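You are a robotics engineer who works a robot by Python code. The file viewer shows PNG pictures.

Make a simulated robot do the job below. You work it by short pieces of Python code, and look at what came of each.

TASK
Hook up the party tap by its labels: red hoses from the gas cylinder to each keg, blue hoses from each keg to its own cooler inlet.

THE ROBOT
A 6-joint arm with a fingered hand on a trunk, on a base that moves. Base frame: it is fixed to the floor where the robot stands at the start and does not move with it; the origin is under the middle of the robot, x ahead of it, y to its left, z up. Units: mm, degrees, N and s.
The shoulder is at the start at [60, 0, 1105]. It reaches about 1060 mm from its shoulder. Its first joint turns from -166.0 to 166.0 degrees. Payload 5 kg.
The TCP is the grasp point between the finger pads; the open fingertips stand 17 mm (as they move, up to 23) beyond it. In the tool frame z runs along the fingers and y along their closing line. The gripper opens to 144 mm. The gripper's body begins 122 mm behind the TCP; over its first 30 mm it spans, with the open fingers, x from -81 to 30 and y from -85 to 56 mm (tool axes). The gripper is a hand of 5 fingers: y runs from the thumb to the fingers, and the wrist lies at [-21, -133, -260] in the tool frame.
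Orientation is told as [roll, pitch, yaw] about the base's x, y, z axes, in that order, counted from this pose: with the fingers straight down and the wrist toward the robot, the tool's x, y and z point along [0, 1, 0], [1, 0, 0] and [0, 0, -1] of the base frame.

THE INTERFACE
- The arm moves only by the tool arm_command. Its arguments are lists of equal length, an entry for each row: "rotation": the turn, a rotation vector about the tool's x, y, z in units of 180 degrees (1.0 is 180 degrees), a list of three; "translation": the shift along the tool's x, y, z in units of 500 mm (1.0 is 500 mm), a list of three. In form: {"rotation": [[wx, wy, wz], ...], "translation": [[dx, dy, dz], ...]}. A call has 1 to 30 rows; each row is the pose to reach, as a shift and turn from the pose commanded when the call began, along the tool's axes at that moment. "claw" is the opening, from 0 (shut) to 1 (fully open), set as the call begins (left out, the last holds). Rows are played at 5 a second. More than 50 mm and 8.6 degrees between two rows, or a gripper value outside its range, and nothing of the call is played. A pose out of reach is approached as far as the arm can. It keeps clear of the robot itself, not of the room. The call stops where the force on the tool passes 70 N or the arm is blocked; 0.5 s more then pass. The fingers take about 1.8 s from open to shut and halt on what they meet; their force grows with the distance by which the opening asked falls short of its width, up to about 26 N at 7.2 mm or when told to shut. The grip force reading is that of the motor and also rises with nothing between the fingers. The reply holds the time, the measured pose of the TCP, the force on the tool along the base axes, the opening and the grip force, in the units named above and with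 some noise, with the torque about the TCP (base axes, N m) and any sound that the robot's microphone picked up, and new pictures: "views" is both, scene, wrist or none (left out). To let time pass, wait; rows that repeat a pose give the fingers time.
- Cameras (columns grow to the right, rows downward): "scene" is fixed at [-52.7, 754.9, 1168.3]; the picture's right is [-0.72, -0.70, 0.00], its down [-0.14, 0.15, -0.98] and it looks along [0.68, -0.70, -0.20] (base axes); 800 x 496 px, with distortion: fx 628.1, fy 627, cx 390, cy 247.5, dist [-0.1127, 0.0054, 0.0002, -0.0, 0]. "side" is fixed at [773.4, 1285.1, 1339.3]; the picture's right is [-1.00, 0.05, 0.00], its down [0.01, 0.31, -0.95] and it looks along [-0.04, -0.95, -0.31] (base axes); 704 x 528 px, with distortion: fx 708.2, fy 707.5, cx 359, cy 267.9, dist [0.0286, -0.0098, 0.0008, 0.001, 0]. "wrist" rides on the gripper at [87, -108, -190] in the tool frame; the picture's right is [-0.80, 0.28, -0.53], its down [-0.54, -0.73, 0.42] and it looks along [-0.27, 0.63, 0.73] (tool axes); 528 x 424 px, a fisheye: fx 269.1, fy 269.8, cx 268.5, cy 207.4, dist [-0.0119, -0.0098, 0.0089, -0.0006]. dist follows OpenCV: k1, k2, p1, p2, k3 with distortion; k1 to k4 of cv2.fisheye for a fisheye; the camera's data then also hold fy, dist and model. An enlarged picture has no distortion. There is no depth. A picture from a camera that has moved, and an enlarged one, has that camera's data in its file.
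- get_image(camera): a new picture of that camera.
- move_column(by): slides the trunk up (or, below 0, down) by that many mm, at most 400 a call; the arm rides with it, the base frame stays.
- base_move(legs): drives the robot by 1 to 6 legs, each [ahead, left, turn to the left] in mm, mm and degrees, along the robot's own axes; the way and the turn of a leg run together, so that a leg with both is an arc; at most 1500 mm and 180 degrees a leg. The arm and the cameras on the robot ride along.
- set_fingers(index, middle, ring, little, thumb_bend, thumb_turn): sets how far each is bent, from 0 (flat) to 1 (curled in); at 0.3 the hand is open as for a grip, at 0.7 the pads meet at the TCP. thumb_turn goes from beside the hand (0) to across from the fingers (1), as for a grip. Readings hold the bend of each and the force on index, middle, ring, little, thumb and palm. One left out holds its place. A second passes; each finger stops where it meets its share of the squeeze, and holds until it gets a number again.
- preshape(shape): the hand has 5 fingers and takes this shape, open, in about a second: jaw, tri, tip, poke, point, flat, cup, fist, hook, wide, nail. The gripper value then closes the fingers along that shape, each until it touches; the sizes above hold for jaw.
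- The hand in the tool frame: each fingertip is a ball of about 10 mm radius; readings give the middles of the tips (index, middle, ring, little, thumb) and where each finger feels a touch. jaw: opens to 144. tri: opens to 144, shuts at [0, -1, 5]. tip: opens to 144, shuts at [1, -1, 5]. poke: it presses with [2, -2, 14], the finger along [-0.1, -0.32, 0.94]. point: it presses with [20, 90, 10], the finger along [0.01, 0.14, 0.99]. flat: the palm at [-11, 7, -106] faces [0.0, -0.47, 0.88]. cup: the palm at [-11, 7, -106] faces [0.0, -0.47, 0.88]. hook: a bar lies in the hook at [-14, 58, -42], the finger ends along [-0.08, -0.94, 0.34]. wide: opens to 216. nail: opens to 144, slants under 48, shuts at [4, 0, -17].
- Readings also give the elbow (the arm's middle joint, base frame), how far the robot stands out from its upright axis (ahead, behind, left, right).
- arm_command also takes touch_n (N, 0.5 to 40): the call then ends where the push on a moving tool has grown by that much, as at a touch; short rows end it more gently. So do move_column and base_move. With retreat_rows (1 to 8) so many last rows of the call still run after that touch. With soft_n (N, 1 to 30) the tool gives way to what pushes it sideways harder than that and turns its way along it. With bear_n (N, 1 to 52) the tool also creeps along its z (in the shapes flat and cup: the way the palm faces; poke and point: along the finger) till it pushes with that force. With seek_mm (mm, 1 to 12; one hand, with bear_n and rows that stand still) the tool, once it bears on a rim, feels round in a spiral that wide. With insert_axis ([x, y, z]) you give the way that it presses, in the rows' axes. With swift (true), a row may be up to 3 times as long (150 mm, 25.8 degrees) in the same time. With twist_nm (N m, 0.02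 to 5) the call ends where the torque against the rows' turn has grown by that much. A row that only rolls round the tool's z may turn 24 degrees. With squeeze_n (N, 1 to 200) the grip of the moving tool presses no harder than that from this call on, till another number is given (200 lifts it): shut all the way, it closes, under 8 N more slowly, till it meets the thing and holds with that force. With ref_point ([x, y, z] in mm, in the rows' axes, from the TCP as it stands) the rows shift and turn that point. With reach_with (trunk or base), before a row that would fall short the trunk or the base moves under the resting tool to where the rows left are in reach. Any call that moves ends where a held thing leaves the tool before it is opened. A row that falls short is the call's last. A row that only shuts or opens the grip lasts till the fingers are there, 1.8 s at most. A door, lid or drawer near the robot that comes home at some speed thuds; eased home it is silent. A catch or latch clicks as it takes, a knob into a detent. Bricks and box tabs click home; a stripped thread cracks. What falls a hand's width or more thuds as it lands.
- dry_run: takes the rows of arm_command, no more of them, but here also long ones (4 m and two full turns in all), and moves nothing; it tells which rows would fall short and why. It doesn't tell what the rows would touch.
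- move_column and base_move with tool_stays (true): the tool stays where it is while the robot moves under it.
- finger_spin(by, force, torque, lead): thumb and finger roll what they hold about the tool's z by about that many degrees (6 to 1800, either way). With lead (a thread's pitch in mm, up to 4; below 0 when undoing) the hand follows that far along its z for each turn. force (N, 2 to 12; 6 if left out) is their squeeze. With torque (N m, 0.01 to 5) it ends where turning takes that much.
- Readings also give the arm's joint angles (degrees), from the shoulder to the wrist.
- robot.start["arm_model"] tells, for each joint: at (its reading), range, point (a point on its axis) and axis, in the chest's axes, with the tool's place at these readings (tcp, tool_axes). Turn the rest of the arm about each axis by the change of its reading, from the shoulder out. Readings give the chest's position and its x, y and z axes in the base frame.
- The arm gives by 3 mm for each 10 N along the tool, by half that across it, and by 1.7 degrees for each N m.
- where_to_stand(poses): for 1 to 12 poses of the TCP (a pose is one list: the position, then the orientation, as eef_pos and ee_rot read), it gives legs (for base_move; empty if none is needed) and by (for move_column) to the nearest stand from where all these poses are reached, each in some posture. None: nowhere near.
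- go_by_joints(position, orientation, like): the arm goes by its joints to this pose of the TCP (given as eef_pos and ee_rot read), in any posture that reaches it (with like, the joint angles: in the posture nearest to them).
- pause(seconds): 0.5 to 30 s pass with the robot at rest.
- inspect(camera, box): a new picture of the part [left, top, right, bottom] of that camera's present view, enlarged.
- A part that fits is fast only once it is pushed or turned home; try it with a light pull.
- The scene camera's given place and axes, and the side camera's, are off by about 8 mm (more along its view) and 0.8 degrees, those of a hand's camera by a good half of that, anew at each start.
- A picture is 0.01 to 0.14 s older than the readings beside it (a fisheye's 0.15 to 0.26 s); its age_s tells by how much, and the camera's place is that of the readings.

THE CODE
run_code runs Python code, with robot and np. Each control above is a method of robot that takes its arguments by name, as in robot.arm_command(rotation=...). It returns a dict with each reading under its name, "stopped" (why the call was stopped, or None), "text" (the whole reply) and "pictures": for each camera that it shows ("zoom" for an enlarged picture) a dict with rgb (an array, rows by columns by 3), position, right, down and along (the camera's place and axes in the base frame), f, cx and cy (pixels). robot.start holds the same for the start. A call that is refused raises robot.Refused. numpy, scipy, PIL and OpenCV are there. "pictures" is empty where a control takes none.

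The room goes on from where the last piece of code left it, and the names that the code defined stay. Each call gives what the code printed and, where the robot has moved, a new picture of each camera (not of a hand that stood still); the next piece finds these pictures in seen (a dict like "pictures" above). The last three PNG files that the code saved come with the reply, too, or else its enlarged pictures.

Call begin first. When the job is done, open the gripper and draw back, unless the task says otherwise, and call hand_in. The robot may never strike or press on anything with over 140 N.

Request:
begin()

```text
The code runs in /workdir/runs/start0.
clock: 0.0
eef_pos: [120.6, -461.9, 1171.3]
ee_rot: [0.0, -0.1, 0.0]
force: [0.4, -0.7, -0.5]
ft_torque: [0.0, 0.04, 0.01]
opening: 143.6
gripper_force: 0.0
shape: jaw
bend: [0.3, 0.3, 0.3, 0.3, 0.3, 0.97]
finger forces: [0.0, 0.0, 0.0, 0.0, 0.0, 0.0]
fingertips: [[9.0, 81.2, 4.9], [-15.8, 82.4, 6.7], [-39.1, 83.8, -0.2], [-61.8, 80.4, -26.4], [0.2, -83.5, 3.2]]
joint angles: [98.6, 6.1, 0.0, 92.2, 2.3, 107.3, -136.0]
elbow: [50.4, -74.1, 1451.7]
trunk travel left (down, up): [-514.0, 76.0]
robot x, y, heading: [-2.6, -0.6, -0.0]
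stands out: [319.0, 319.0, 319.0, 551.0]
chest position: [-0.7, -0.5, 1105.0]
chest axes: [[1.0, 0.0, 0.0004], [0.0, 1.0, 0.0008], [-0.0004, -0.0008, 1.0]]
at 0 s; pictures: scene, wrist, side
```

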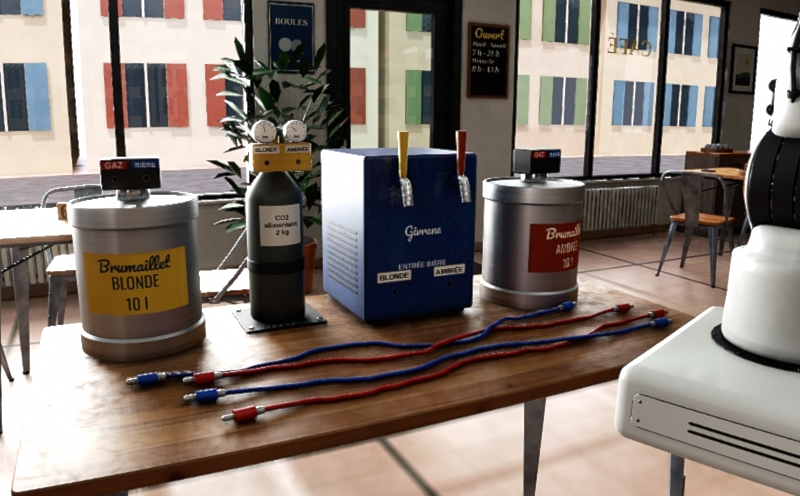

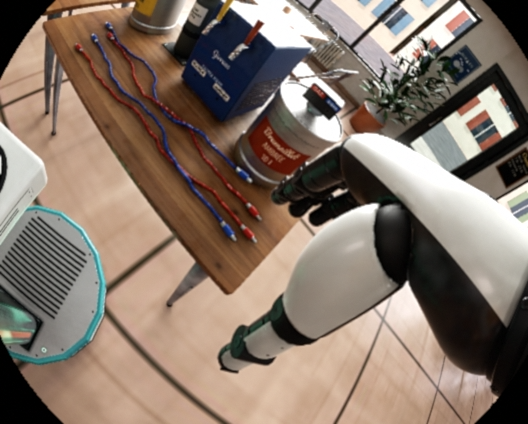

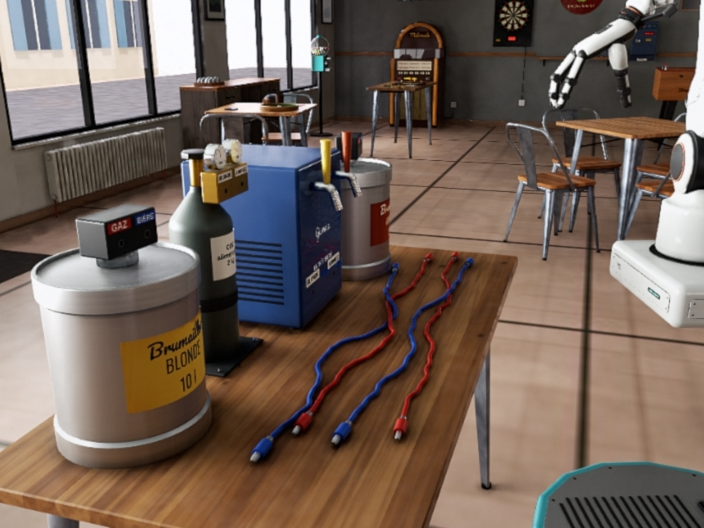

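```python
print(robot.start.keys())
for k,v in robot.start.items():
    if k!='pictures': print(k, v)
for k,v in robot.start['pictures'].items():
    print(k, {a:b for a,b in v.items() if a!='rgb'})
from PIL import Image
def save(p,name): Image.fromarray(np.asarray(p['rgb']).astype(np.uint8)).save(name)
r=robot.inspect(camera='scene', box=[70,140,210,220]); print({a:b for a,b in r['pictures']['zoom'].items() if a!='rgb'}, r['pictures']['zoom']['rgb'].shape)
z1=r['pictures']['zoom']; save(z1,'a.png')
r=robot.inspect(camera='scene', box=[215,110,355,190]); z2=r['pictures']['zoom']; save(z2,'b.png')
r=robot.inspect(camera='scene', box=[355,240,495,320]); z3=r['pictures']['zoom']; save(z3,'c.png')
```

```text
dict_keys(['stopped', 'text', 'clock', 'eef_pos', 'ee_rot', 'force', 'ft_torque', 'opening', 'gripper_force', 'shape', 'bend', 'finger forces', 'fingertips', 'joint angles', 'elbow', 'trunk travel left (down, up)', 'robot x, y, heading', 'stands out', 'chest position', 'chest axes', 'pictures', 'arm_model'])
stopped None
text clock: 0.0
eef_pos: [120.6, -461.9, 1171.3]
ee_rot: [0.0, -0.1, 0.0]
force: [0.4, -0.7, -0.5]
ft_torque: [0.0, 0.04, 0.01]
opening: 143.6
gripper_force: 0.0
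shape: jaw
bend: [0.3, 0.3, 0.3, 0.3, 0.3, 0.97]
finger forces: [0.0, 0.0, 0.0, 0.0, 0.0, 0.0]
fingertips: [[9.0, 81.2, 4.9], [-15.8, 82.4, 6.7], [-39.1, 83.8, -0.2], [-61.8, 80.4, -26.4], [0.2, -83.5, 3.2]]
joint angles: [98.6, 6.1, 0.0, 92.2, 2.3, 107.3, -136.0]
elbow: [50.4, -74.1, 1451.7]
trunk travel left (down, up): [-514.0, 76.0]
robot x, y, heading: [-2.6, -0.6, -0.0]
stands out: [319.0, 319.0, 319.0, 551.0]
chest position: [-0.7, -0.5, 1105.0]
chest axes: [[1.0, 0.0, 0.0004], [0.0, 1.0, 0.0008], [-0.0004, -0.0008, 1.0]]
clock 0.0
eef_pos [120.6, -461.9, 1171.3]
ee_rot [0.0, -0.1, 0.0]
force [0.4, -0.7, -0.5]
ft_torque [0.0, 0.04, 0.01]
opening 143.6
gripper_force 0.0
shape jaw
bend [0.3, 0.3, 0.3, 0.3, 0.3, 0.97]
finger forces [0.0, 0.0, 0.0, 0.0, 0.0, 0.0]
fingertips [[9.0, 81.2, 4.9], [-15.8, 82.4, 6.7], [-39.1, 83.8, -0.2], [-61.8, 80.4, -26.4], [0.2, -83.5, 3.2]]
joint angles [98.6, 6.1, 0.0, 92.2, 2.3, 107.3, -136.0]
elbow [50.4, -74.1, 1451.7]
trunk travel left (down, up) [-514.0, 76.0]
robot x, y, heading [-2.6, -0.6, -0.0]
stands out [319.0, 319.0, 319.0, 551.0]
chest position [-0.7, -0.5, 1105.0]
chest axes [[1.0, 0.0, 0.0004], [0.0, 1.0, 0.0008], [-0.0004, -0.0008, 1.0]]
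arm_model {'at': [98.6, 6.1, 0.0, 92.21, 2.31, 107.33, -136.03], 'range': [[-164.0, 164.0], [-84.0, 118.0], [0.0, 0.0], [2.0, 147.0], [-164.0, 164.0], [-164.0, 164.0], [-172.0, 172.0]], 'point': [[60.4, 0.8, -171.4], [60.5, 0.9, 0.2], [58.8, -10.1, 105.7], [49.2, -74.4, 347.9], [28.9, -208.5, 367.7], [-12.4, -481.4, 327.6], [29.7, -481.5, 271.7]], 'axis': [[-0.0004, -0.0008, -1.0], [0.9887, -0.1496, -0.0003], [0.0, 0.0, 0.0], [0.9887, -0.1496, -0.0003], [-0.1481, -0.9785, -0.1437], [0.7807, -0.6238, -0.0375], [0.6014, -0.0011, -0.799]], 'slides': [False, False, False, False, False, False, False], 'tcp': [120.8, -460.5, 67.4], 'tool_axes': [[0.0007, 1.0, -0.0009], [1.0, -0.0007, -0.0005], [-0.0005, -0.0009, -1.0]]}
scene {'position': array([ -52.7,  754.9, 1168.3]), 'right': array([-0.7177, -0.6963,  0.    ]), 'down': array([-0.1424,  0.1467, -0.9789]), 'along': array([ 0.6816, -0.7026, -0.2044]), 'f': 628.1, 'cx': 390.0, 'cy': 247.5, 'fy': 627.0, 'dist': array([-0.1127,  0.0054,  0.0002, -0.    ,  0.    ]), 'model': 'radial', 'age_s': 0.124}
wrist {'position': array([  11.5, -375.8, 1361.4]), 'right': array([ 0.2824, -0.7963,  0.535 ]), 'down': array([-0.7253, -0.5423, -0.4243]), 'along': array([ 0.6279, -0.2683, -0.7306]), 'f': 269.1, 'cx': 268.5, 'cy': 207.4, 'fy': 269.8, 'dist': array([-0.0119, -0.0098,  0.0089, -0.0006]), 'model': 'fisheye', 'age_s': 0.174}
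side {'position': array([ 773.4, 1285.1, 1339.3]), 'right': array([-0.999 ,  0.0457,  0.    ]), 'down': array([ 0.0141,  0.3078, -0.9514]), 'along': array([-0.0434, -0.9504, -0.3081]), 'f': 708.2, 'cx': 359.0, 'cy': 267.9, 'fy': 707.5, 'dist': array([ 0.0286, -0.0098,  0.0008,  0.001 ,  0.    ]), 'model': 'radial', 'age_s': 0.098}
{'position': array([ -52.7,  754.9, 1168.3]), 'right': array([-0.7177, -0.6963,  0.    ]), 'down': array([-0.1424,  0.1467, -0.9789]), 'along': array([ 0.6816, -0.7026, -0.2044]), 'f': 3357.8, 'cx': 1771.5, 'cy': 622.1, 'age_s': 0.124} (499, 800, 3)
at 0 s; pictures: a.png, b.png, c.png
```

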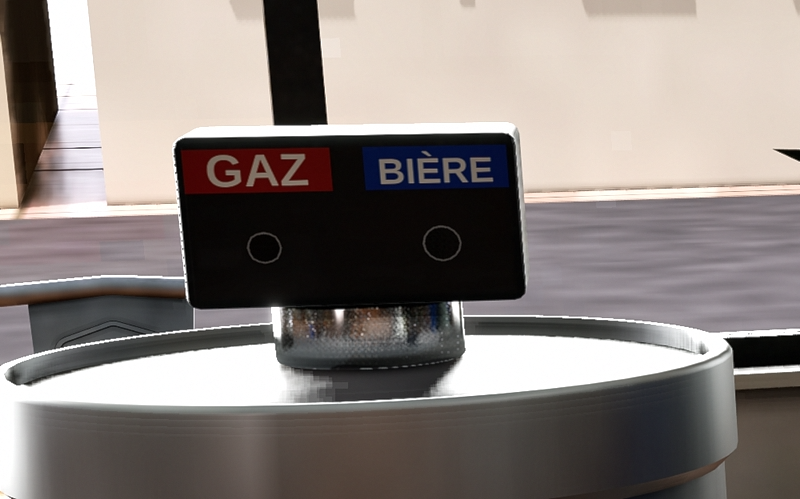

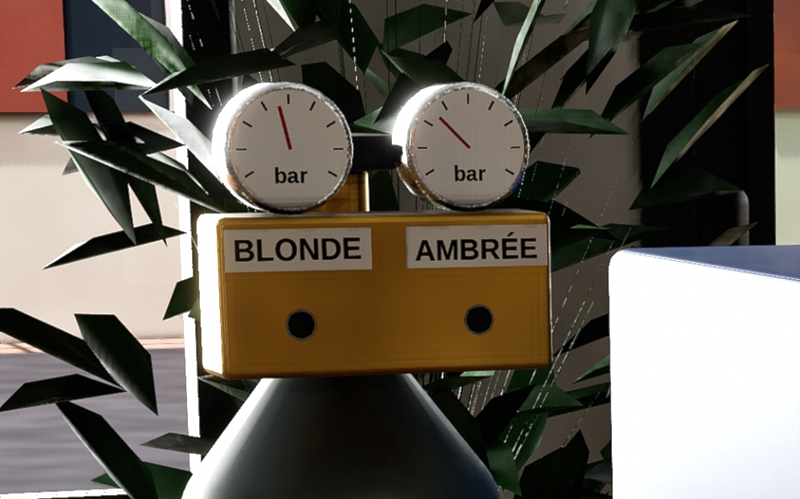

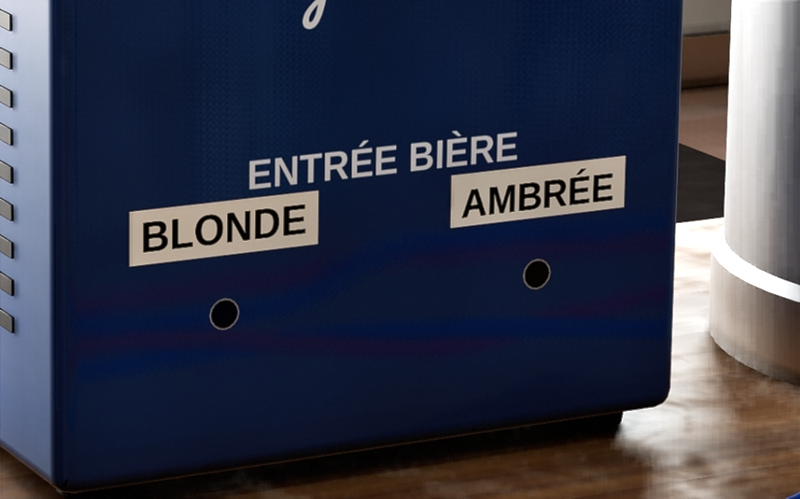

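```python
def zoom(cam, box, name=None):
    r=robot.inspect(camera=cam, box=box); z=r['pictures']['zoom']
    if name: save(z,name)
    return z
z4=zoom('scene',[480,135,600,205],'a.png')
z5=zoom('scene',[115,345,285,445],'b.png')
z6=zoom('scene',[540,275,690,355],'c.png')
```

```text
at 0 s; pictures: a.png, b.png, c.png
```

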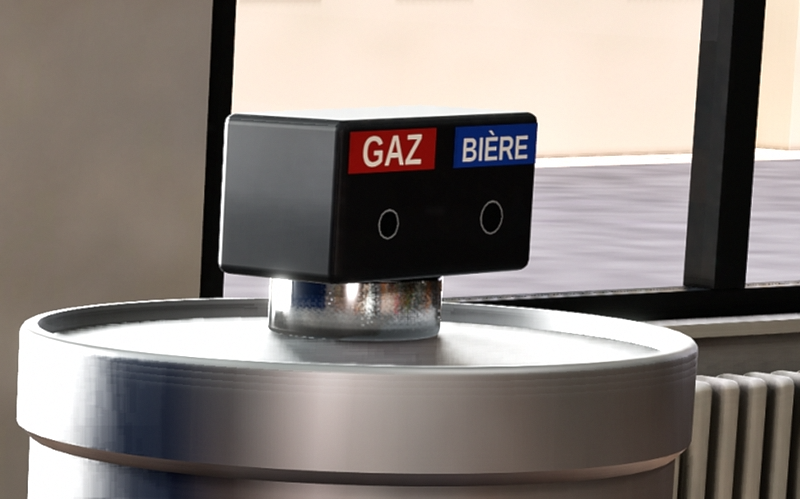

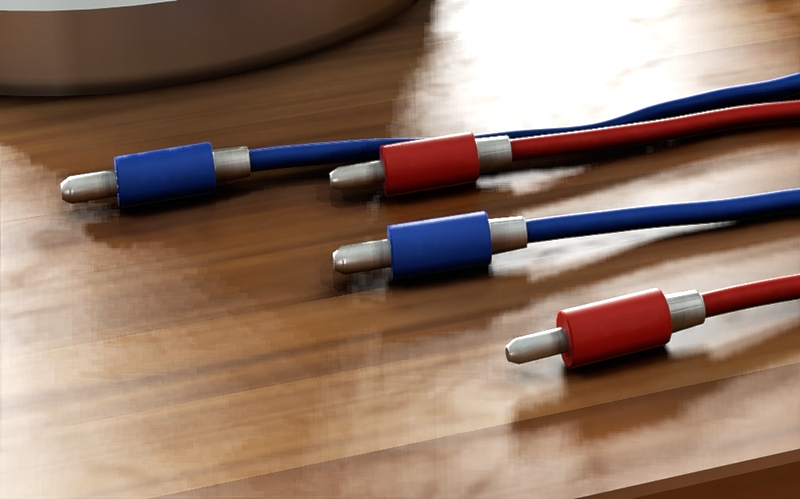

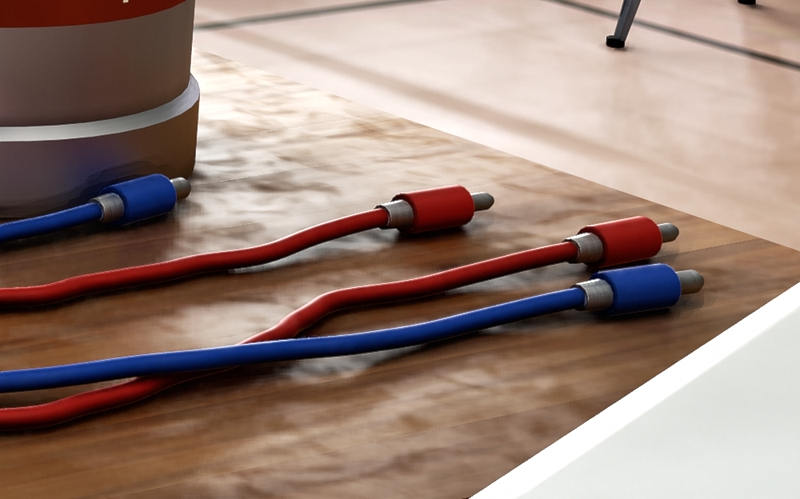

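```python
s1=zoom('side',[60,180,190,280],'a.png')
s2=zoom('side',[170,125,290,215],'b.png')
s3=zoom('side',[270,220,390,320],'c.png')
```

```text
at 0 s; pictures: a.png, b.png, c.png
```

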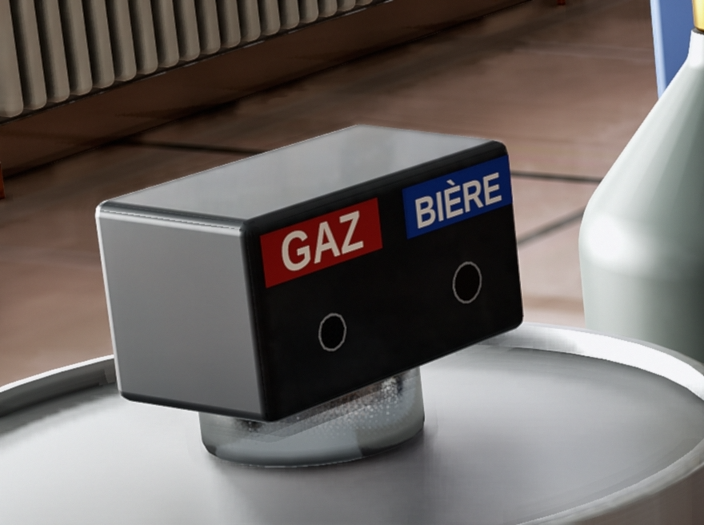

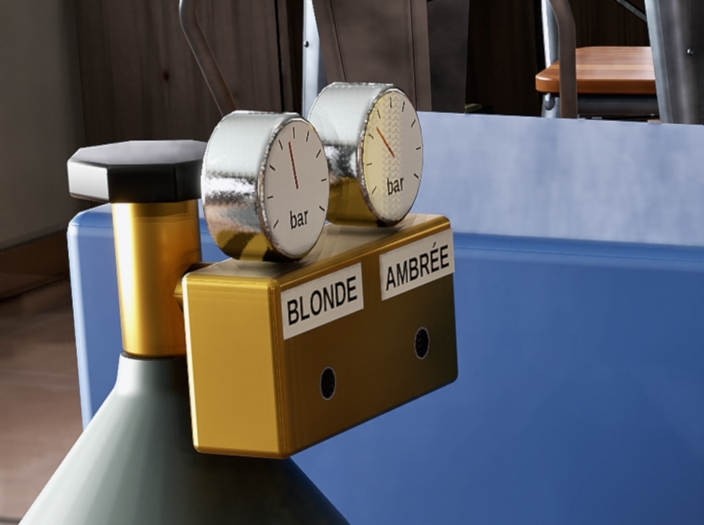

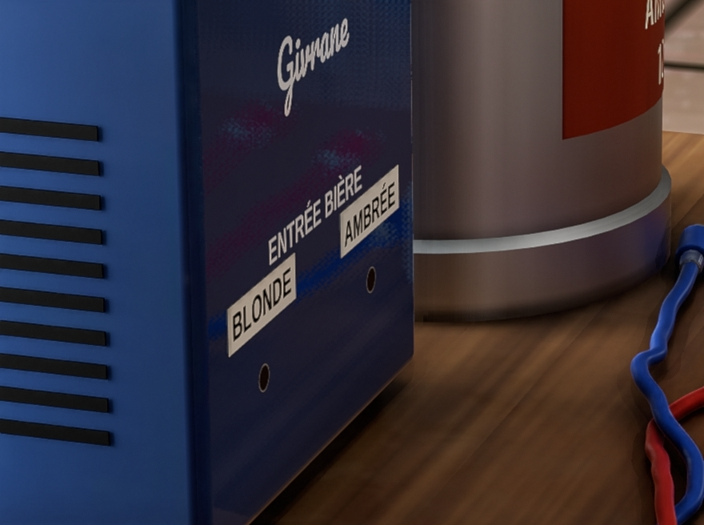

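```python
s4=zoom('side',[235,370,425,480],'a.png')
s5=zoom('side',[360,235,500,345],'b.png')
s6=zoom('side',[300,115,420,205],'c.png')
```

```text
at 0 s; pictures: a.png, b.png, c.png
```

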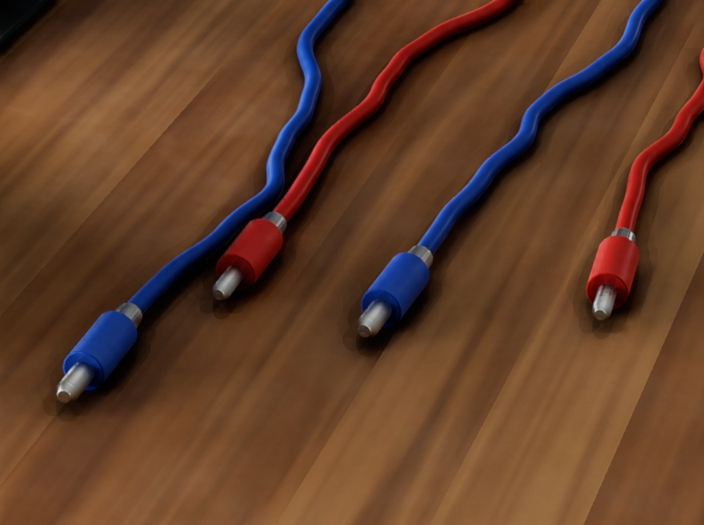

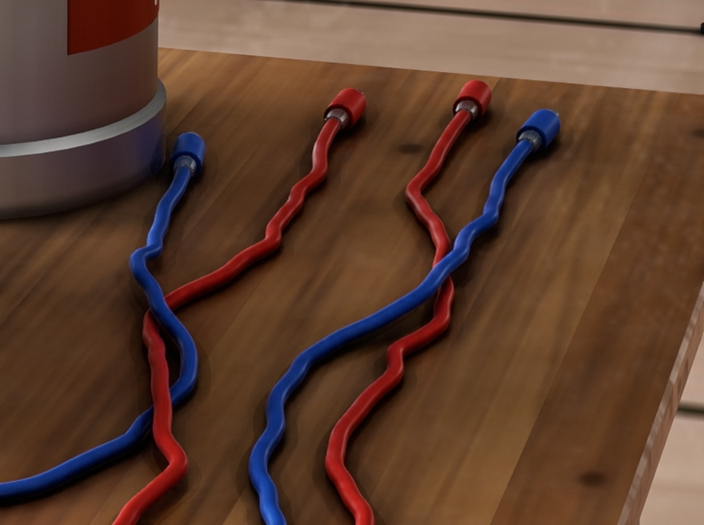

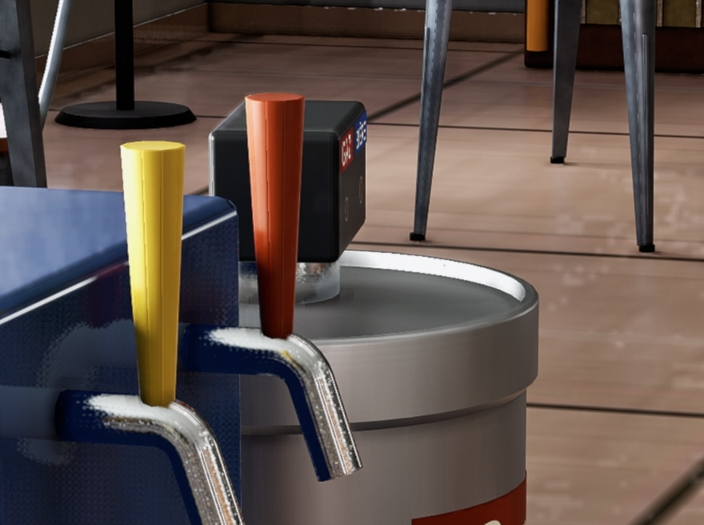

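```python
import cv2
np.set_printoptions(precision=1, suppress=True, linewidth=150)
def ray(p,u,v):
    f=p['f']; fy=p.get('fy',f)
    K=np.array([[f,0,p['cx']],[0,fy,p['cy']],[0,0,1.]])
    pt=np.array([[[u,v]]],float)
    m=p.get('model')
    if m=='fisheye': x,y=cv2.fisheye.undistortPoints(pt,K,np.array(p['dist'],float))[0,0]
    elif m=='radial': x,y=cv2.undistortPoints(pt,K,np.array(p['dist'],float))[0,0]
    else: x,y=(u-p['cx'])/f,(v-p['cy'])/fy
    d=x*np.array(p['right'])+y*np.array(p['down'])+np.array(p['along'])
    return np.array(p['position'],float), d/np.linalg.norm(d)
def tri(*obs):
    A=np.zeros((3,3));b=np.zeros(3);rs=[ray(*o) for o in obs]
    for o,d in rs:
        M=np.eye(3)-np.outer(d,d);A+=M;b+=M@o
    X=np.linalg.solve(A,b)
    return X,[round(float(np.linalg.norm(np.cross(X-o,d))),1) for o,d in rs]
def proj(p,X):
    X=np.atleast_2d(np.array(X,float))-np.array(p['position'])
    c=np.stack([X@np.array(p['right']),X@np.array(p['down']),X@np.array(p['along'])],1)
    f=p['f']; fy=p.get('fy',f)
    K=np.array([[f,0,p['cx']],[0,fy,p['cy']],[0,0,1.]])
    m=p.get('model')
    if m=='fisheye': uv=cv2.fisheye.projectPoints(c[None],np.zeros(3),np.zeros(3),K,np.array(p['dist'],float))[0][0]
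    elif m=='radial': uv=cv2.projectPoints(c,np.zeros(3),np.zeros(3),K,np.array(p['dist'],float))[0][:,0]
    else: uv=np.stack([c[:,0]/c[:,2]*f+p['cx'],c[:,1]/c[:,2]*fy+p['cy']],1)
    return uv.squeeze()
def onz(p,u,v,z):
    o,d=ray(p,u,v); return o+d*(z-o[2])/d[2]
obs={'K1gas':((z1,264,248),(s1,332,332)),'K1beer':((z1,442,243),(s1,467,283)),
'Gbl':((z2,301,324),(s2,328,383)),'Gam':((z2,479,319),(s2,422,343)),
'Cbl':((z3,224,314),(s3,264,378)),'Cam':((z3,537,274),(s3,371,280)),
'K2gas':((z4,388,224),(s6,346,209)),'K2beer':((z4,491,217),(s6,361,190)),
'B1L tip':((z5,62,190),(s4,63,397)),'B1L':((z5,165,175),(s4,101,350)),'B1L back':((z5,249,160),(s4,135,305)),
'R1L tip':((z5,331,180),(s4,219,294)),'R1L':((z5,430,164),(s4,251,252)),
'B2L tip':((z5,334,261),(s4,365,331)),'B2L':((z5,440,246),(s4,396,287)),
'R2L tip':((z5,507,352),(s4,600,314)),'R2L':((z5,615,328),(s4,613,270)),
'B1R':((z6,142,197),(s5,188,151)),'R1R':((z6,436,208),(s5,346,106)),'R2R':((z6,622,241),(s5,473,98)),'B2R':((z6,638,288),(s5,539,128)),
'tapY top':((seen['scene'] if 'seen' in dir() and 'scene' in seen else robot.start['pictures']['scene'],403,132),(s6,153,146))}
M0={}
for k,o in obs.items():
    M0[k],e=tri(*o); print(k,M0[k],e)
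```

```text
K1gas [1063.8  309.9 1064.3] [0.4, 0.4]
K1beer [1039.3  261.5 1064.4] [0.5, 0.5]
Gbl [ 949.9   58.3 1085.1] [1.6, 1.6]
Gam [ 928.4   -0.3 1085.2] [1.8, 1.8]
Cbl [ 806.2 -144.2  819.6] [3.2, 3.2]
Cam [ 761.1 -267.3  819.6] [3.8, 3.8]
K2gas [ 692.5 -498.2 1066.1] [4.5, 4.5]
K2beer [ 683.4 -552.  1066.2] [4.7, 4.7]
B1L tip [887.  392.2 758. ] [0.9, 0.9]
B1L [874.8 360.7 758. ] [1.5, 1.5]
B1L back [862.8 334.6 760.7] [3.0, 3.0]
R1L tip [829.2 321.4 758.2] [1.9, 1.9]
R1L [816.8 289.7 758.6] [2.5, 2.5]
B2L tip [768.9 352.  758. ] [1.9, 1.9]
B2L [755.4 320.7 758.1] [2.8, 2.8]
R2L tip [672.3 345.2 758.3] [2.5, 2.5]
R2L [663.5 312.  758.1] [3.2, 3.2]
B1R [ 595.7 -488.2  759.9] [6.3, 6.3]
R1R [ 496.9 -565.7  759.8] [7.2, 7.2]
R2R [ 421.  -576.8  759.7] [7.6, 7.6]
B2R [ 393.2 -520.9  758.9] [7.4, 7.4]
tapY top [ 774.9 -134.7 1143.8] [3.5, 3.5]
at 0 s; pictures: none, as the robot has not moved
```

```python
S0=robot.start['pictures']['scene']; D0=robot.start['pictures']['side']; W0=robot.start['pictures']['wrist']
for n,(u,v) in {'LB':(45,327),'front1':(100,478),'front2':(618,366),'Rside':(690,316),'RB':(590,274)}.items(): print(n,onz(S0,u,v,748))
for n,(u,v) in {'RF':(517,256),'front':(425,527),'left':(0,488),'left2':(200,520),'back':(50,418)}.items(): print('side',n,onz(D0,u,v,748))
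print('trunk corner top',tri((S0,620,372),(D0,676,287)),tri((S0,713,307),(D0,613,243)))
print('spout Y',tri((S0,408,206),(D0,339,210)),'spout R',tri((S0,467,201),(D0,358,196)))
print('cooler top corner',tri((S0,361,155),(D0,298,172)), 'bottom',tri((S0,365,320),(D0,301,327)))
from scipy.spatial.transform import Rotation as Rot
R0=np.array([[0,1,0],[1,0,0],[0,0,-1.]]).T
def Rof(rpy): return Rot.from_euler('xyz',rpy,degrees=True).as_matrix()@R0
def rpyof(R): return Rot.from_matrix(R@R0.T).as_euler('xyz',degrees=True)
for sh in ['tri','tip','nail','jaw']:
    r=robot.preshape(shape=sh); print(sh,r['bend'],r['fingertips'],r['opening'])
    if sh=='tip': zoom('side',[530,0,690,120],'a.png')
    if sh=='tri': zoom('side',[530,0,690,120],'b.png')
```

```text
LB [1299.7  394.7  748. ]
front1 [652.4 529.6 748. ]
front2 [ 362.7 -241.9  748. ]
Rside [ 365.5 -619.8  748. ]
RB [ 705.5 -816.6  748. ]
side RF [ 234.8 -628.8  748. ]
side front [655.3 532.  748. ]
side left [1229.2  421.3  748. ]
side left2 [942.9 504.9 748. ]
side back [1230.6  232.6  748. ]
trunk corner top (array([185. , 176.3, 928.5]), [9.1, 9.1]) (array([ 181. , -110.9,  928. ]), [5.3, 5.3])
spout Y (array([ 750. , -122.7, 1004.3]), [3.2, 3.2]) spout R (array([ 705.7, -249.3, 1005.9]), [2.9, 2.9])
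cooler top corner (array([ 828.9,  -73.9, 1095.9]), [1.0, 1.0]) bottom (array([831.7, -84.5, 765.3]), [2.2, 2.2])
tri [0.31, 0.3, 0.94, 0.92, 0.31, 0.97] [[12.0, 81.5, 5.0], [-13.0, 81.9, 6.6], [-35.8, -10.5, -74.7], [-51.8, -12.9, -79.6], [0.2, -83.5, 3.2]] 142.2
tip [0.31, 0.9, 0.95, 0.95, 0.31, 0.97] [[0.1, 79.4, 3.9], [-13.6, -5.0, -59.7], [-35.3, -10.1, -79.0], [-50.8, -12.7, -85.8], [0.2, -83.5, 3.2]] 142.7
nail [0.3, 0.93, 0.95, 0.96, 0.31, 0.97] [[0.7, 81.3, 4.3], [-12.9, -5.3, -67.1], [-35.3, -10.1, -79.0], [-51.0, -12.1, -87.1], [0.2, -83.5, 3.2]] 144.1
jaw [0.31, 0.35, 0.36, 0.37, 0.31, 0.97] [[8.6, 82.0, 4.4], [-16.5, 72.9, 5.0], [-39.2, 70.9, 1.7], [-61.7, 71.5, -22.2], [0.2, -83.5, 3.2]] 136.2
at 4 s; pictures: scene, wrist, side, b.png, a.png
```

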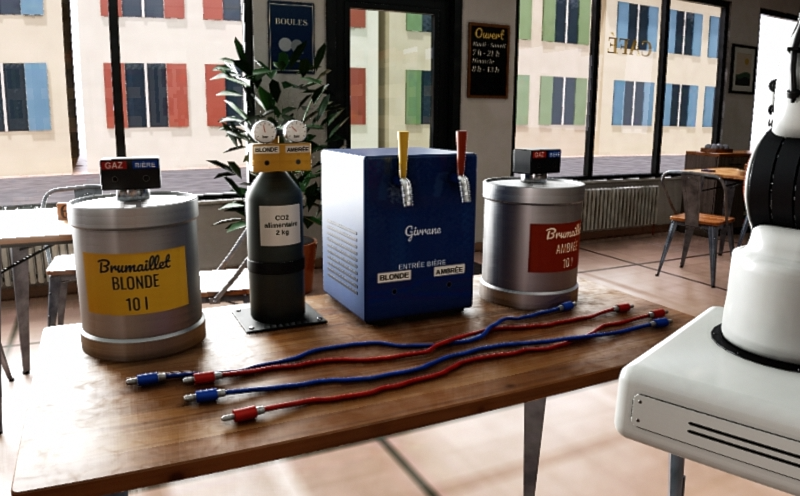

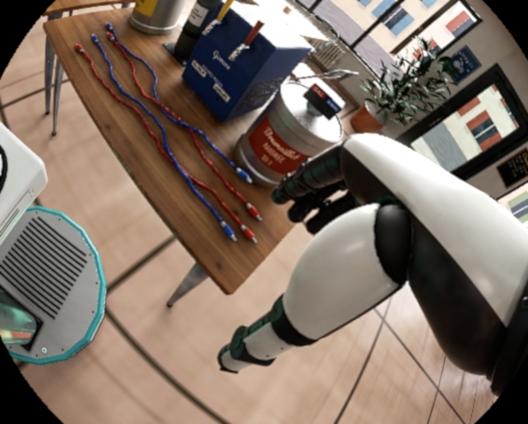

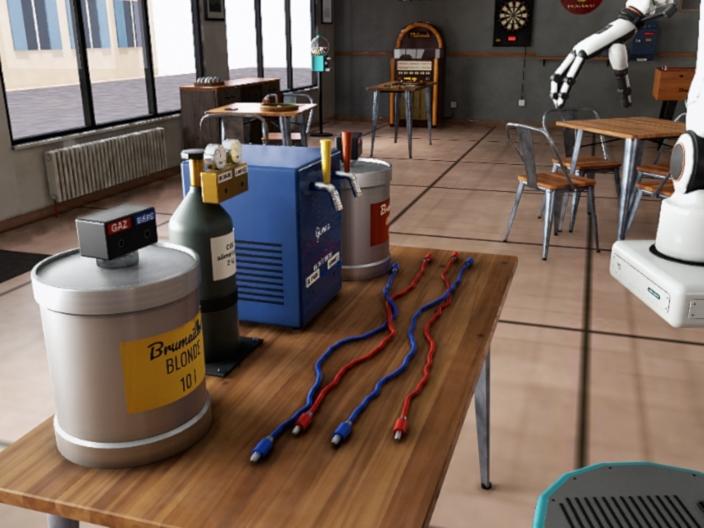

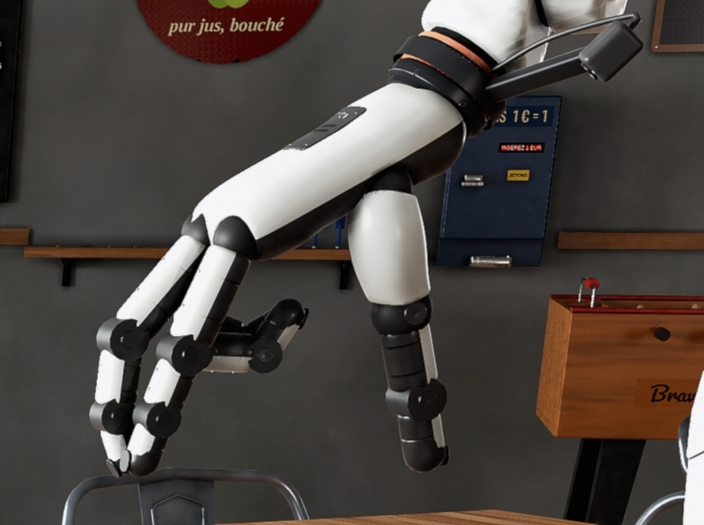

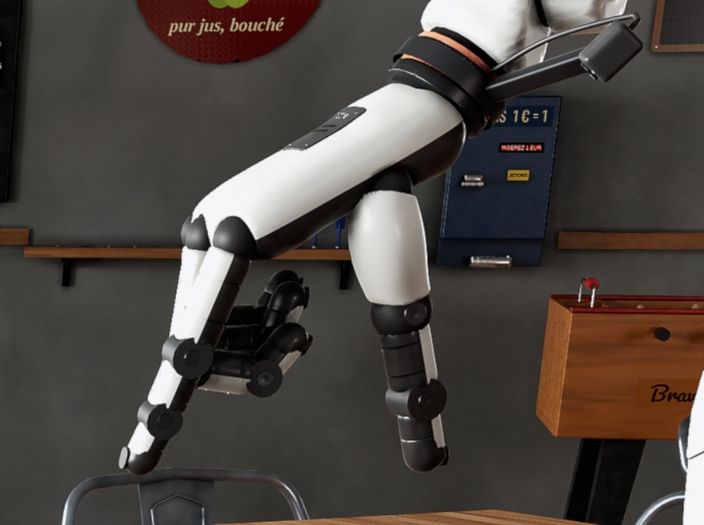

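```python
import time
last={'r':None}
def upd(r):
    last['r']=r; return r
def pose():
    r=last['r']; return np.array(r['eef_pos'],float), Rof(r['ee_rot'])
def brief(r=None):
    r=r or last['r']
    print('t',r['clock'],'pos',r['eef_pos'],'T',np.round(toT(r['eef_pos']),1),'rot',r['ee_rot'],'F',r['force'],'op',r['opening'],'gf',r['gripper_force'],'q',r['joint angles'],'stop',r['stopped'], {k:v for k,v in r.items() if 'sound' in k or 'heard' in k})
TH=np.radians(-20)
RT=np.array([[np.cos(TH),-np.sin(TH),0],[np.sin(TH),np.cos(TH),0],[0,0,1]])
def toT(p): return np.array(p,float)@RT
def frT(p): return np.array(p,float)@RT.T
def rows_to(p0,R0_,wps,step=40,astep=7):
    rot=[];tr=[];pp,Rp=p0,R0_
    for p,R in wps:
        p=np.array(p,float); w=Rot.from_matrix(Rp.T@R).as_rotvec()
        n=max(1,int(np.ceil(max(np.linalg.norm(p-pp)/step,np.degrees(np.linalg.norm(w))/astep))))
        for i in range(1,n+1):
            rot.append(Rp@Rot.from_rotvec(w*i/n).as_matrix()); tr.append(pp+(p-pp)*i/n)
        pp,Rp=p,R
    return tr,rot
def enc(p0,R0_,tr,rot):
    return dict(translation=[list(map(float,R0_.T@(p-p0)/500)) for p in tr],rotation=[list(map(float,Rot.from_matrix(R0_.T@R).as_rotvec()/np.pi)) for R in rot])
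def go(wps,step=40,astep=7,hold=0,**kw):
    p0,R0_=pose(); tr,rot=rows_to(p0,R0_,wps,step,astep)
    tr+= [tr[-1]]*hold; rot+=[rot[-1]]*hold
    for i in range(0,len(tr),30):
        r=upd(robot.arm_command(**enc(p0,R0_,tr[i:i+30],rot[i:i+30]),**kw))
        if r['stopped']: print('STOPPED',r['stopped']); break
        p0,R0_=tr[min(i+29,len(tr)-1)],rot[min(i+29,len(tr)-1)]
    return r
def rel(d,n=1,hold=0,**kw):
    p0,R0_=pose(); d=np.array(d,float)
    tr=[p0+d*i/n for i in range(1,n+1)]+[p0+d]*hold
    return upd(robot.arm_command(**enc(p0,R0_,tr,[R0_]*len(tr)),**kw))
def claw(c,n=1,**kw):
    return upd(robot.arm_command(rotation=[[0,0,0]]*n,translation=[[0,0,0]]*n,claw=c,**kw))
AM=robot.start['arm_model']
def fk(q):
    R=np.eye(3);t=np.zeros(3);pts=[]
    for i in range(7):
        p=np.array(AM['point'][i]);pts.append(R@p+t)
        if i==2: continue
        a=np.array(AM['axis'][i]);a=a/np.linalg.norm(a)
        Ri=Rot.from_rotvec(a*np.radians(q[i]-AM['at'][i])).as_matrix()
        t=t+R@(p-Ri@p);R=R@Ri
    return R@np.array(AM['tcp'])+t,R@np.array(AM['tool_axes']).T,np.array(pts)
from scipy.optimize import least_squares
IDX=[0,1,3,4,5,6]; RNG=np.array(AM['range'])
def chest(r=None):
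    r=r or last['r']; return np.array(r['chest position'],float),np.array(r['chest axes']).T
def ik(p,R,q0,ch=None):
    c,C=ch or chest(); pl=C.T@(np.array(p)-c);Rl=C.T@R
    def f(x):
        q=np.zeros(7);q[IDX]=x;a,b,_=fk(q)
        return np.r_[a-pl,200*Rot.from_matrix(Rl.T@b).as_rotvec()]
    s=least_squares(f,np.array(q0,float)[IDX]);q=np.zeros(7);q[IDX]=s.x
    return q,np.linalg.norm(s.fun)
def allik(p,R,ch=None):
    c,C=ch or chest(); w=C.T@(np.array(p)+R@np.array([-21,-133,-260])-c)
    j1=-np.degrees(np.arctan2(w[1],w[0]-60));out=[]
    for a in (-120,0,120):
        for b in (-90,90):
            q,e=ik(p,R,[j1,30,0,80,a,b,0],ch);q=(q+180)%360-180
            if e<2 and q[3]>0 and not any(np.abs(q-o).max()<2 for o in out): out.append(q)
    return out
def graspR(head,theta,rev=False,roll=0,pitch=0):
    # head: plug heading in base frame (deg); roll>0 leans hand to the left
    h=np.radians(head);a=np.array([np.cos(h),np.sin(h),0]);up=np.array([0,0,1.]);th=np.radians(theta)
    z=np.sin(th)*a-np.cos(th)*up; x=np.cos(th)*a+np.sin(th)*up
    if rev: x=-x
    R=np.stack([x,np.cross(z,x),z],1)
    return Rot.from_rotvec(np.cross(a,up)*np.radians(pitch)).as_matrix()@Rot.from_rotvec(-a*np.radians(roll)).as_matrix()@R
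upd(robot.preshape(shape='tip'))
for c in (0.4,0.3,0.2,0.14,0.1):
    r=claw(c); print(c,r['opening'],r['fingertips'][0],r['fingertips'][4],r['bend'])
zoom('side',[530,0,690,120],'a.png')
print(r['text'])
for k in M0: print(k,toT(M0[k]))
def chestT(u,v,z=1105,h=0):
    return frT([u,v,z]),RT@Rot.from_euler('z',h,degrees=True).as_matrix()
ch=chestT(70,430)
for n,p,R in [('pickB1L',M0['B1L'],graspR(68,35)),('K1beer',M0['K1beer'],graspR(-27,35)),('K1gas',M0['K1gas'],graspR(-27,35)),('Gam',M0['Gam'],graspR(-20,35)),('Gblrev',M0['Gbl'],graspR(-20,50,True)),('Cblrev',M0['Cbl'],graspR(-20,50,True)),('pickrev',frT([650,0,758]),graspR(-110,50,True))]:
    print(n,allik(p,R,ch))
```

```text
0.4 58.3 [0.4, 39.4, 4.6] [-0.2, -39.6, 4.1] [0.53, 0.93, 0.95, 0.96, 0.54, 1.0]
0.3 41.9 [0.1, 31.2, 5.0] [0.5, -32.1, 4.1] [0.58, 0.93, 0.95, 0.96, 0.58, 1.0]
0.2 28.2 [1.6, 20.8, 5.1] [0.6, -21.7, 3.8] [0.64, 0.93, 0.95, 0.96, 0.63, 1.0]
0.14 20.9 [1.1, 17.9, 4.4] [-0.4, -18.4, 4.2] [0.65, 0.93, 0.95, 0.96, 0.65, 1.0]
0.1 14.1 [2.1, 9.8, 2.9] [0.7, -10.0, 1.7] [0.71, 0.95, 0.97, 0.98, 0.67, 1.0]
clock: 12.1
eef_pos: [120.7, -461.8, 1171.2]
ee_rot: [0.1, -0.1, 0.0]
force: [-0.3, 0.4, -0.3]
mean force: [-0.01, 0.05, -0.03]
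ft_torque: [0.01, -0.02, 0.0]
opening: 14.1
gripper_force: 0.0
shape: tip
bend: [0.71, 0.95, 0.97, 0.98, 0.67, 1.0]
finger forces: [0.1, 0.0, 0.1, 0.0, 0.0, 0.0]
fingertips: [[2.1, 9.8, 2.9], [-11.4, -5.9, -71.4], [-34.9, -10.3, -82.3], [-51.6, -11.3, -90.9], [0.7, -10.0, 1.7]]
joint angles: [98.6, 6.0, 0.0, 92.2, 2.3, 107.4, -136.0]
elbow: [48.8, -72.4, 1452.6]
joints allow a turn about the tool's z of: [220.0, -30.0]
trunk travel left (down, up): [-514.0, 76.0]
robot x, y, heading: [-2.6, -0.6, -0.0]
stands out: [319.0, 319.0, 319.0, 551.0]
chest position: [-0.7, -0.5, 1105.0]
chest axes: [[1.0, 0.0, 0.0005], [0.0, 1.0, 0.0008], [-0.0005, -0.0008, 1.0]]
K1gas [ 893.7  655.  1064.3]
K1beer [ 887.2  601.2 1064.4]
Gbl [ 872.7  379.6 1085.1]
Gam [ 872.5  317.2 1085.2]
Cbl [806.9 140.3 819.6]
Cam [806.6   9.1 819.6]
K2gas [ 821.1 -231.3 1066.1]
K2beer [ 830.9 -285.  1066.2]
B1L tip [699.4 671.9 758. ]
B1L [698.7 638.1 758. ]
B1L back [696.3 609.6 760.7]
R1L tip [669.3 585.6 758.2]
R1L [668.5 551.6 758.6]
B2L tip [602.1 593.8 758. ]
B2L [600.2 559.7 758.1]
R2L tip [513.7 554.4 758.3]
R2L [516.8 520.1 758.1]
B1R [ 726.8 -255.   759.9]
R1R [ 660.4 -361.6  759.8]
R2R [ 592.9 -398.1  759.7]
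B2R [ 547.6 -355.   758.9]
tapY top [ 774.2  138.5 1143.8]
pickB1L [array([  -6. ,   42.9,    0. ,  119.4,  128.9,   40.1, -125.7]), array([ -6. ,  42.9,   0. , 119.4, -30.4, -40.1,  75. ])]
K1beer [array([-28. ,  45.6,   0. ,  58.1, 158.4, -95. ,  -3. ]), array([-28. ,  45.6,   0. ,  58.1, -78.9,  95. , 119.7])]
K1gas [array([ -31.5,   53.8,    0. ,   44.1,  163.2, -103.6,   -1.5]), array([-31.5,  53.8,   0. ,  44. , -81.7, 103.6, 113.6])]
Gam [array([ -1.9,  24.6,   0. ,  88.4, 140.2, -57. , -29.5]), array([ -1.9,  24.6,   0. ,  88.4, -70.2,  57. , 120.1])]
Gblrev [array([ 18.4,  27.2,   0. ,  87.1, -94.2, -64.9,  34.6]), array([ 18.4,  27.2,   0. ,  87.1,  50.5,  65. , 179.3])]
Cblrev [array([ 40.8,  58.7,   0. ,  74.5, -88.7, -78.3,  11.5]), array([ 40.8,  58.7,   0. ,  74.5,  47. ,  78.3, 147.1])]
pickrev [array([ 32.4,  47.3,   0. , 113.6,  29.6, -47.3, -57.3]), array([  32.4,   47.3,    0. ,  113.6, -175.1,   47.3,   98. ])]
at 12 s; pictures: scene, wrist, side, a.png
```

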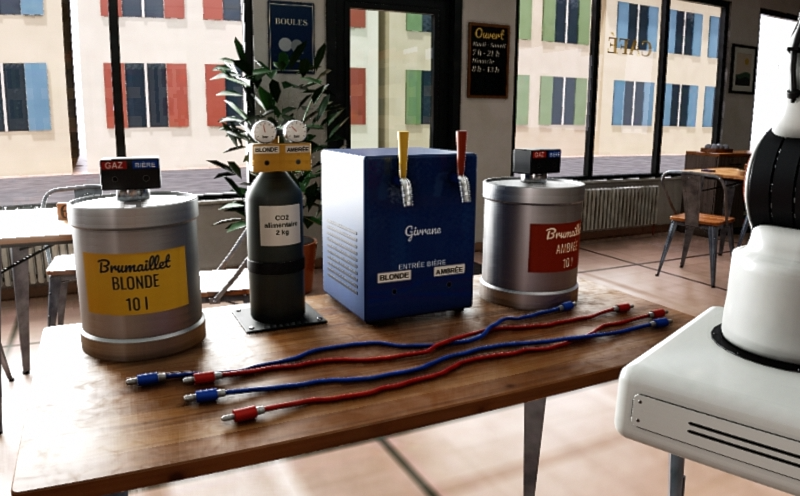

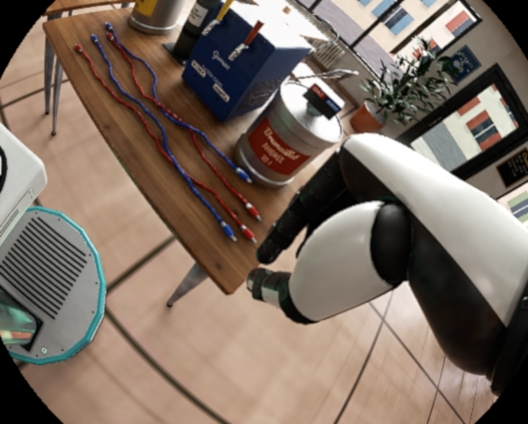

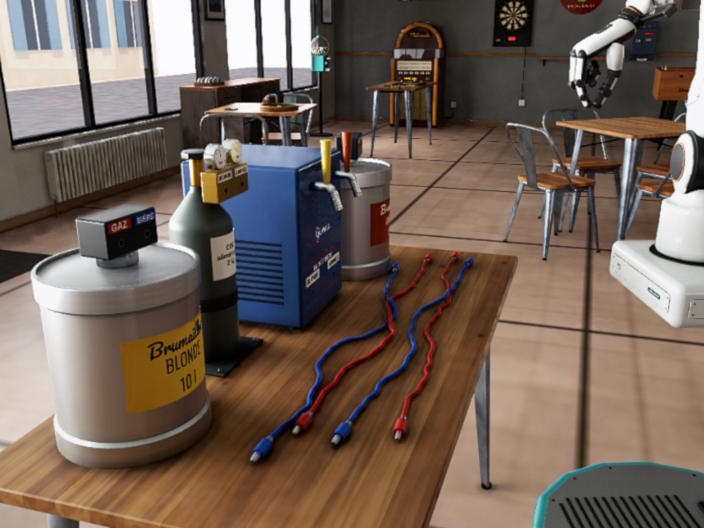

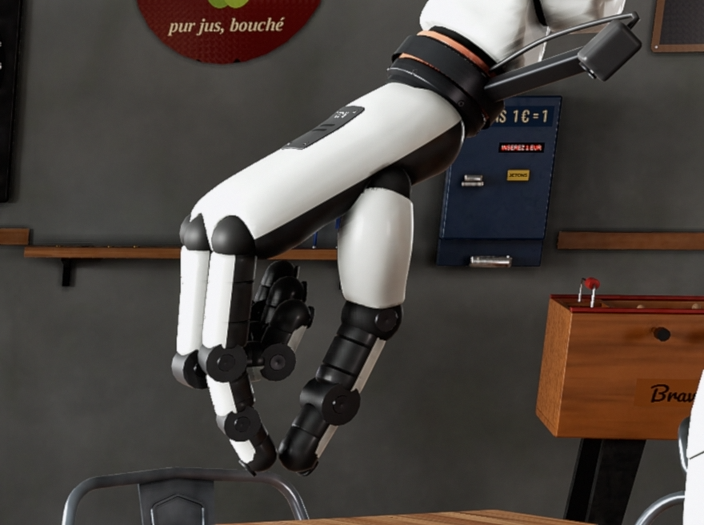

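```python
def pathq(p0,R0_,q0,wps,ch=None,verbose=True):
    tr,rot=rows_to(p0,R0_,wps,20,3);q=np.array(q0,float);Q=[];E=[]
    for p,R in zip(tr,rot):
        q,e=ik(p,R,q,ch);Q.append(q);E.append(e)
    Q=np.array(Q);ok=(Q.min(0)>=RNG[:,0]).all() and (Q.max(0)<=RNG[:,1]).all() and max(E)<2
    if verbose: print(' ok' if ok else ' BAD','min',Q.min(0)[IDX],'max',Q.max(0)[IDX],'end',Q[-1][IDX],'err',round(max(E),1),'dq',round(np.abs(np.diff(Q,axis=0)).max(),1) if len(Q)>1 else 0)
    return Q,ok
def chk(wps):
    p0,R0_=pose(); return pathq(p0,R0_,last['r']['joint angles'],wps)
for (u,v,z) in [(70,430,1105),(70,430,1000),(70,350,1000),(70,500,1000)]:
    ch=chestT(u,v,z);print(u,v,z)
    Rp=graspR(68,35);p=M0['B1L']
    for q in allik(p,Rp,ch):
        print(q)
        pathq(p,Rp,q,[(frT([670,620,900]),Rp),(frT([660,600,1100]),graspR(20,35)),(frT([780,610,1090]),graspR(-27,35)),(M0['K1beer'],graspR(-27,35))],ch)
```

```text
70 430 1105
[  -6.    42.9    0.   119.4  128.9   40.1 -125.7]
 BAD min [ -33.8  -10.2   58.1  109.1    4.8 -240.3] max [ -3.9  45.6 135.5 291.4  95.  -97.3] end [ -28.    45.6   58.1  281.1   95.  -240.3] err 0.0 dq 46.3
[ -6.   42.9   0.  119.4 -30.4 -40.1  75. ]
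 ok min [-33.8 -10.2  58.1 -55.4 -95.  -44.2] max [ -3.9  45.6 135.5 158.4  -4.8  95.9] end [-28.   45.6  58.1 158.4 -95.   -3. ] err 0.0 dq 45.4
70 430 1000
[  -6.    27.1    0.   123.5  116.6   30.9 -106.2]
 ok min [ -33.8  -15.2   44.4  -83.4   12.3 -102. ] max [ -3.9  45.  129.4 113.2 107.5 115.4] end [-28.   45.   44.4 -83.4 107.5 103.1] err 0.0 dq 22.5
[ -6.   27.1   0.  123.5 -47.7 -30.9  89.6]
 BAD min [ -33.8  -15.2   44.4 -211.7 -107.5   93.2] max [ -3.9  45.  129.4 -51.7 -12.3 360.5] end [ -28.    45.    44.4 -194.8 -107.5  351.7] err 0.0 dq 22.7
70 350 1000
[ -16.3   28.7    0.   120.6  132.3   25.4 -110.6]
 BAD min [ -40.5   -8.8   11.7  -94.9    7.3 -106.6] max [-15.   63.6 126.  129.2 125.9 114.7] end [-33.6  63.6  11.7 -94.9 125.9  86. ] err 4.3 dq 34.2
[-16.3  28.7   0.  120.6 -34.9 -25.4  82.2]
 BAD min [ -40.5   -8.8   11.7 -216.2 -125.9   85.5] max [-15.   63.6 126.  -38.7  -7.3 366.4] end [ -33.6   63.6   11.7 -186.2 -125.9  354.8] err 4.3 dq 33.8
70 500 1000
[  3.3  27.    0.  123.8 -58.3 -35.7  95.1]
 BAD min [ -27.6  -19.3   56.9 -211.9  -98.1   98.8] max [  6.1  37.4 130.4 -62.  -17.7 354.9] end [ -22.6   37.4   56.9 -199.5  -97.6  347.3] err 0.0 dq 17.0
[   3.3   27.     0.   123.8  103.5   35.7 -103.2]
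 ok min [-27.6 -19.3  56.9 -79.7  17.7 -99.2] max [  6.1  37.4 130.4 100.1  98.1 115.6] end [-22.6  37.4  56.9 -79.   97.6 107.8] err 0.0 dq 16.8
at 12 s; pictures: none, as the robot has not moved
```

```python
r=upd(robot.base_move(legs=[[0,0,-20],[70,470,0]])); brief(); print(r['robot x, y, heading'],r['chest position'],toT(r['chest position']))
```

```text
t 16.1 pos [183.1, -55.1, 1171.7] T [ 190.9   10.8 1171.7] rot [0.2, 0.0, -20.0] F [0.5, -0.3, -0.6] op 13.5 gf 0.0 q [98.6, 6.0, 0.0, 92.3, 2.3, 107.4, -136.0] stop None {}
[227.3, 418.8, -20.1] [227.6, 418.6, 1105.7] [  70.7  471.2 1105.7]
at 16 s; pictures: scene, wrist, side
```

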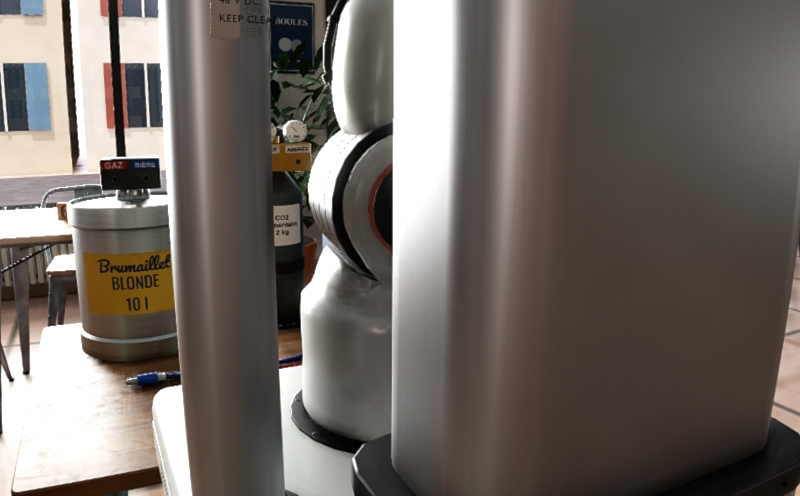

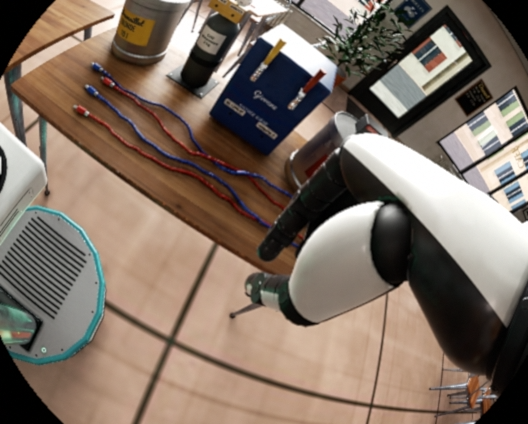

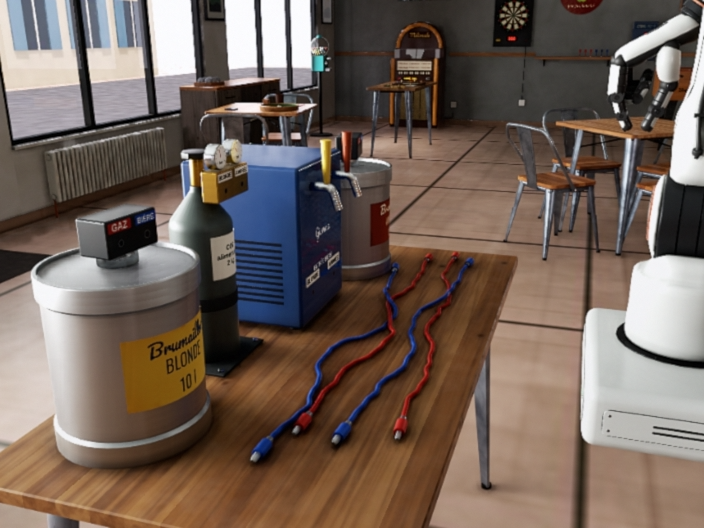

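```python
r=upd(robot.move_column(by=-100)); brief()
wps=[(frT([480,200,1100]),graspR(-20,15)),(frT([650,500,1100]),graspR(-25,35)),(frT([760,620,1100]),graspR(-27,35))]
chk(wps)
p0,R0_=pose()
tr,rot=rows_to(p0,R0_,wps,1000,100)
print(robot.dry_run(**enc(p0,R0_,tr,rot))['text'])
```

```text
t 17.9 pos [183.1, -54.5, 1072.5] T [ 190.7   11.4 1072.5] rot [0.1, 0.0, -20.0] F [0.5, 0.3, -0.4] op 13.5 gf 0.1 q [98.6, 6.0, 0.0, 92.2, 2.2, 107.5, -136.0] stop None {}
 ok min [ -32.   -30.8   79.4  -81.6   52.5 -132. ] max [ 98.1  19.5 124.9  17.1 104.8 119.1] end [-32.   19.5  79.4 -81.6 103.2 114.9] err 0.0 dq 9.1
would fall short: row 1, 2, 3 (row 1: the arm would meet the robot's body; short by 159.0 mm and 42.0 degrees; another posture of the arm reaches the last pose; with reach_with the robot looks for a place from which the rows are in reach)
fingertips at the last pose, as now bent (base frame): [[923.0, 305.0, 1094.0], [886.0, 348.0, 1147.0], [865.0, 364.0, 1143.0], [849.0, 375.0, 1141.0], [937.0, 337.0, 1095.0]]
at 18 s; pictures: scene, wrist, side
```

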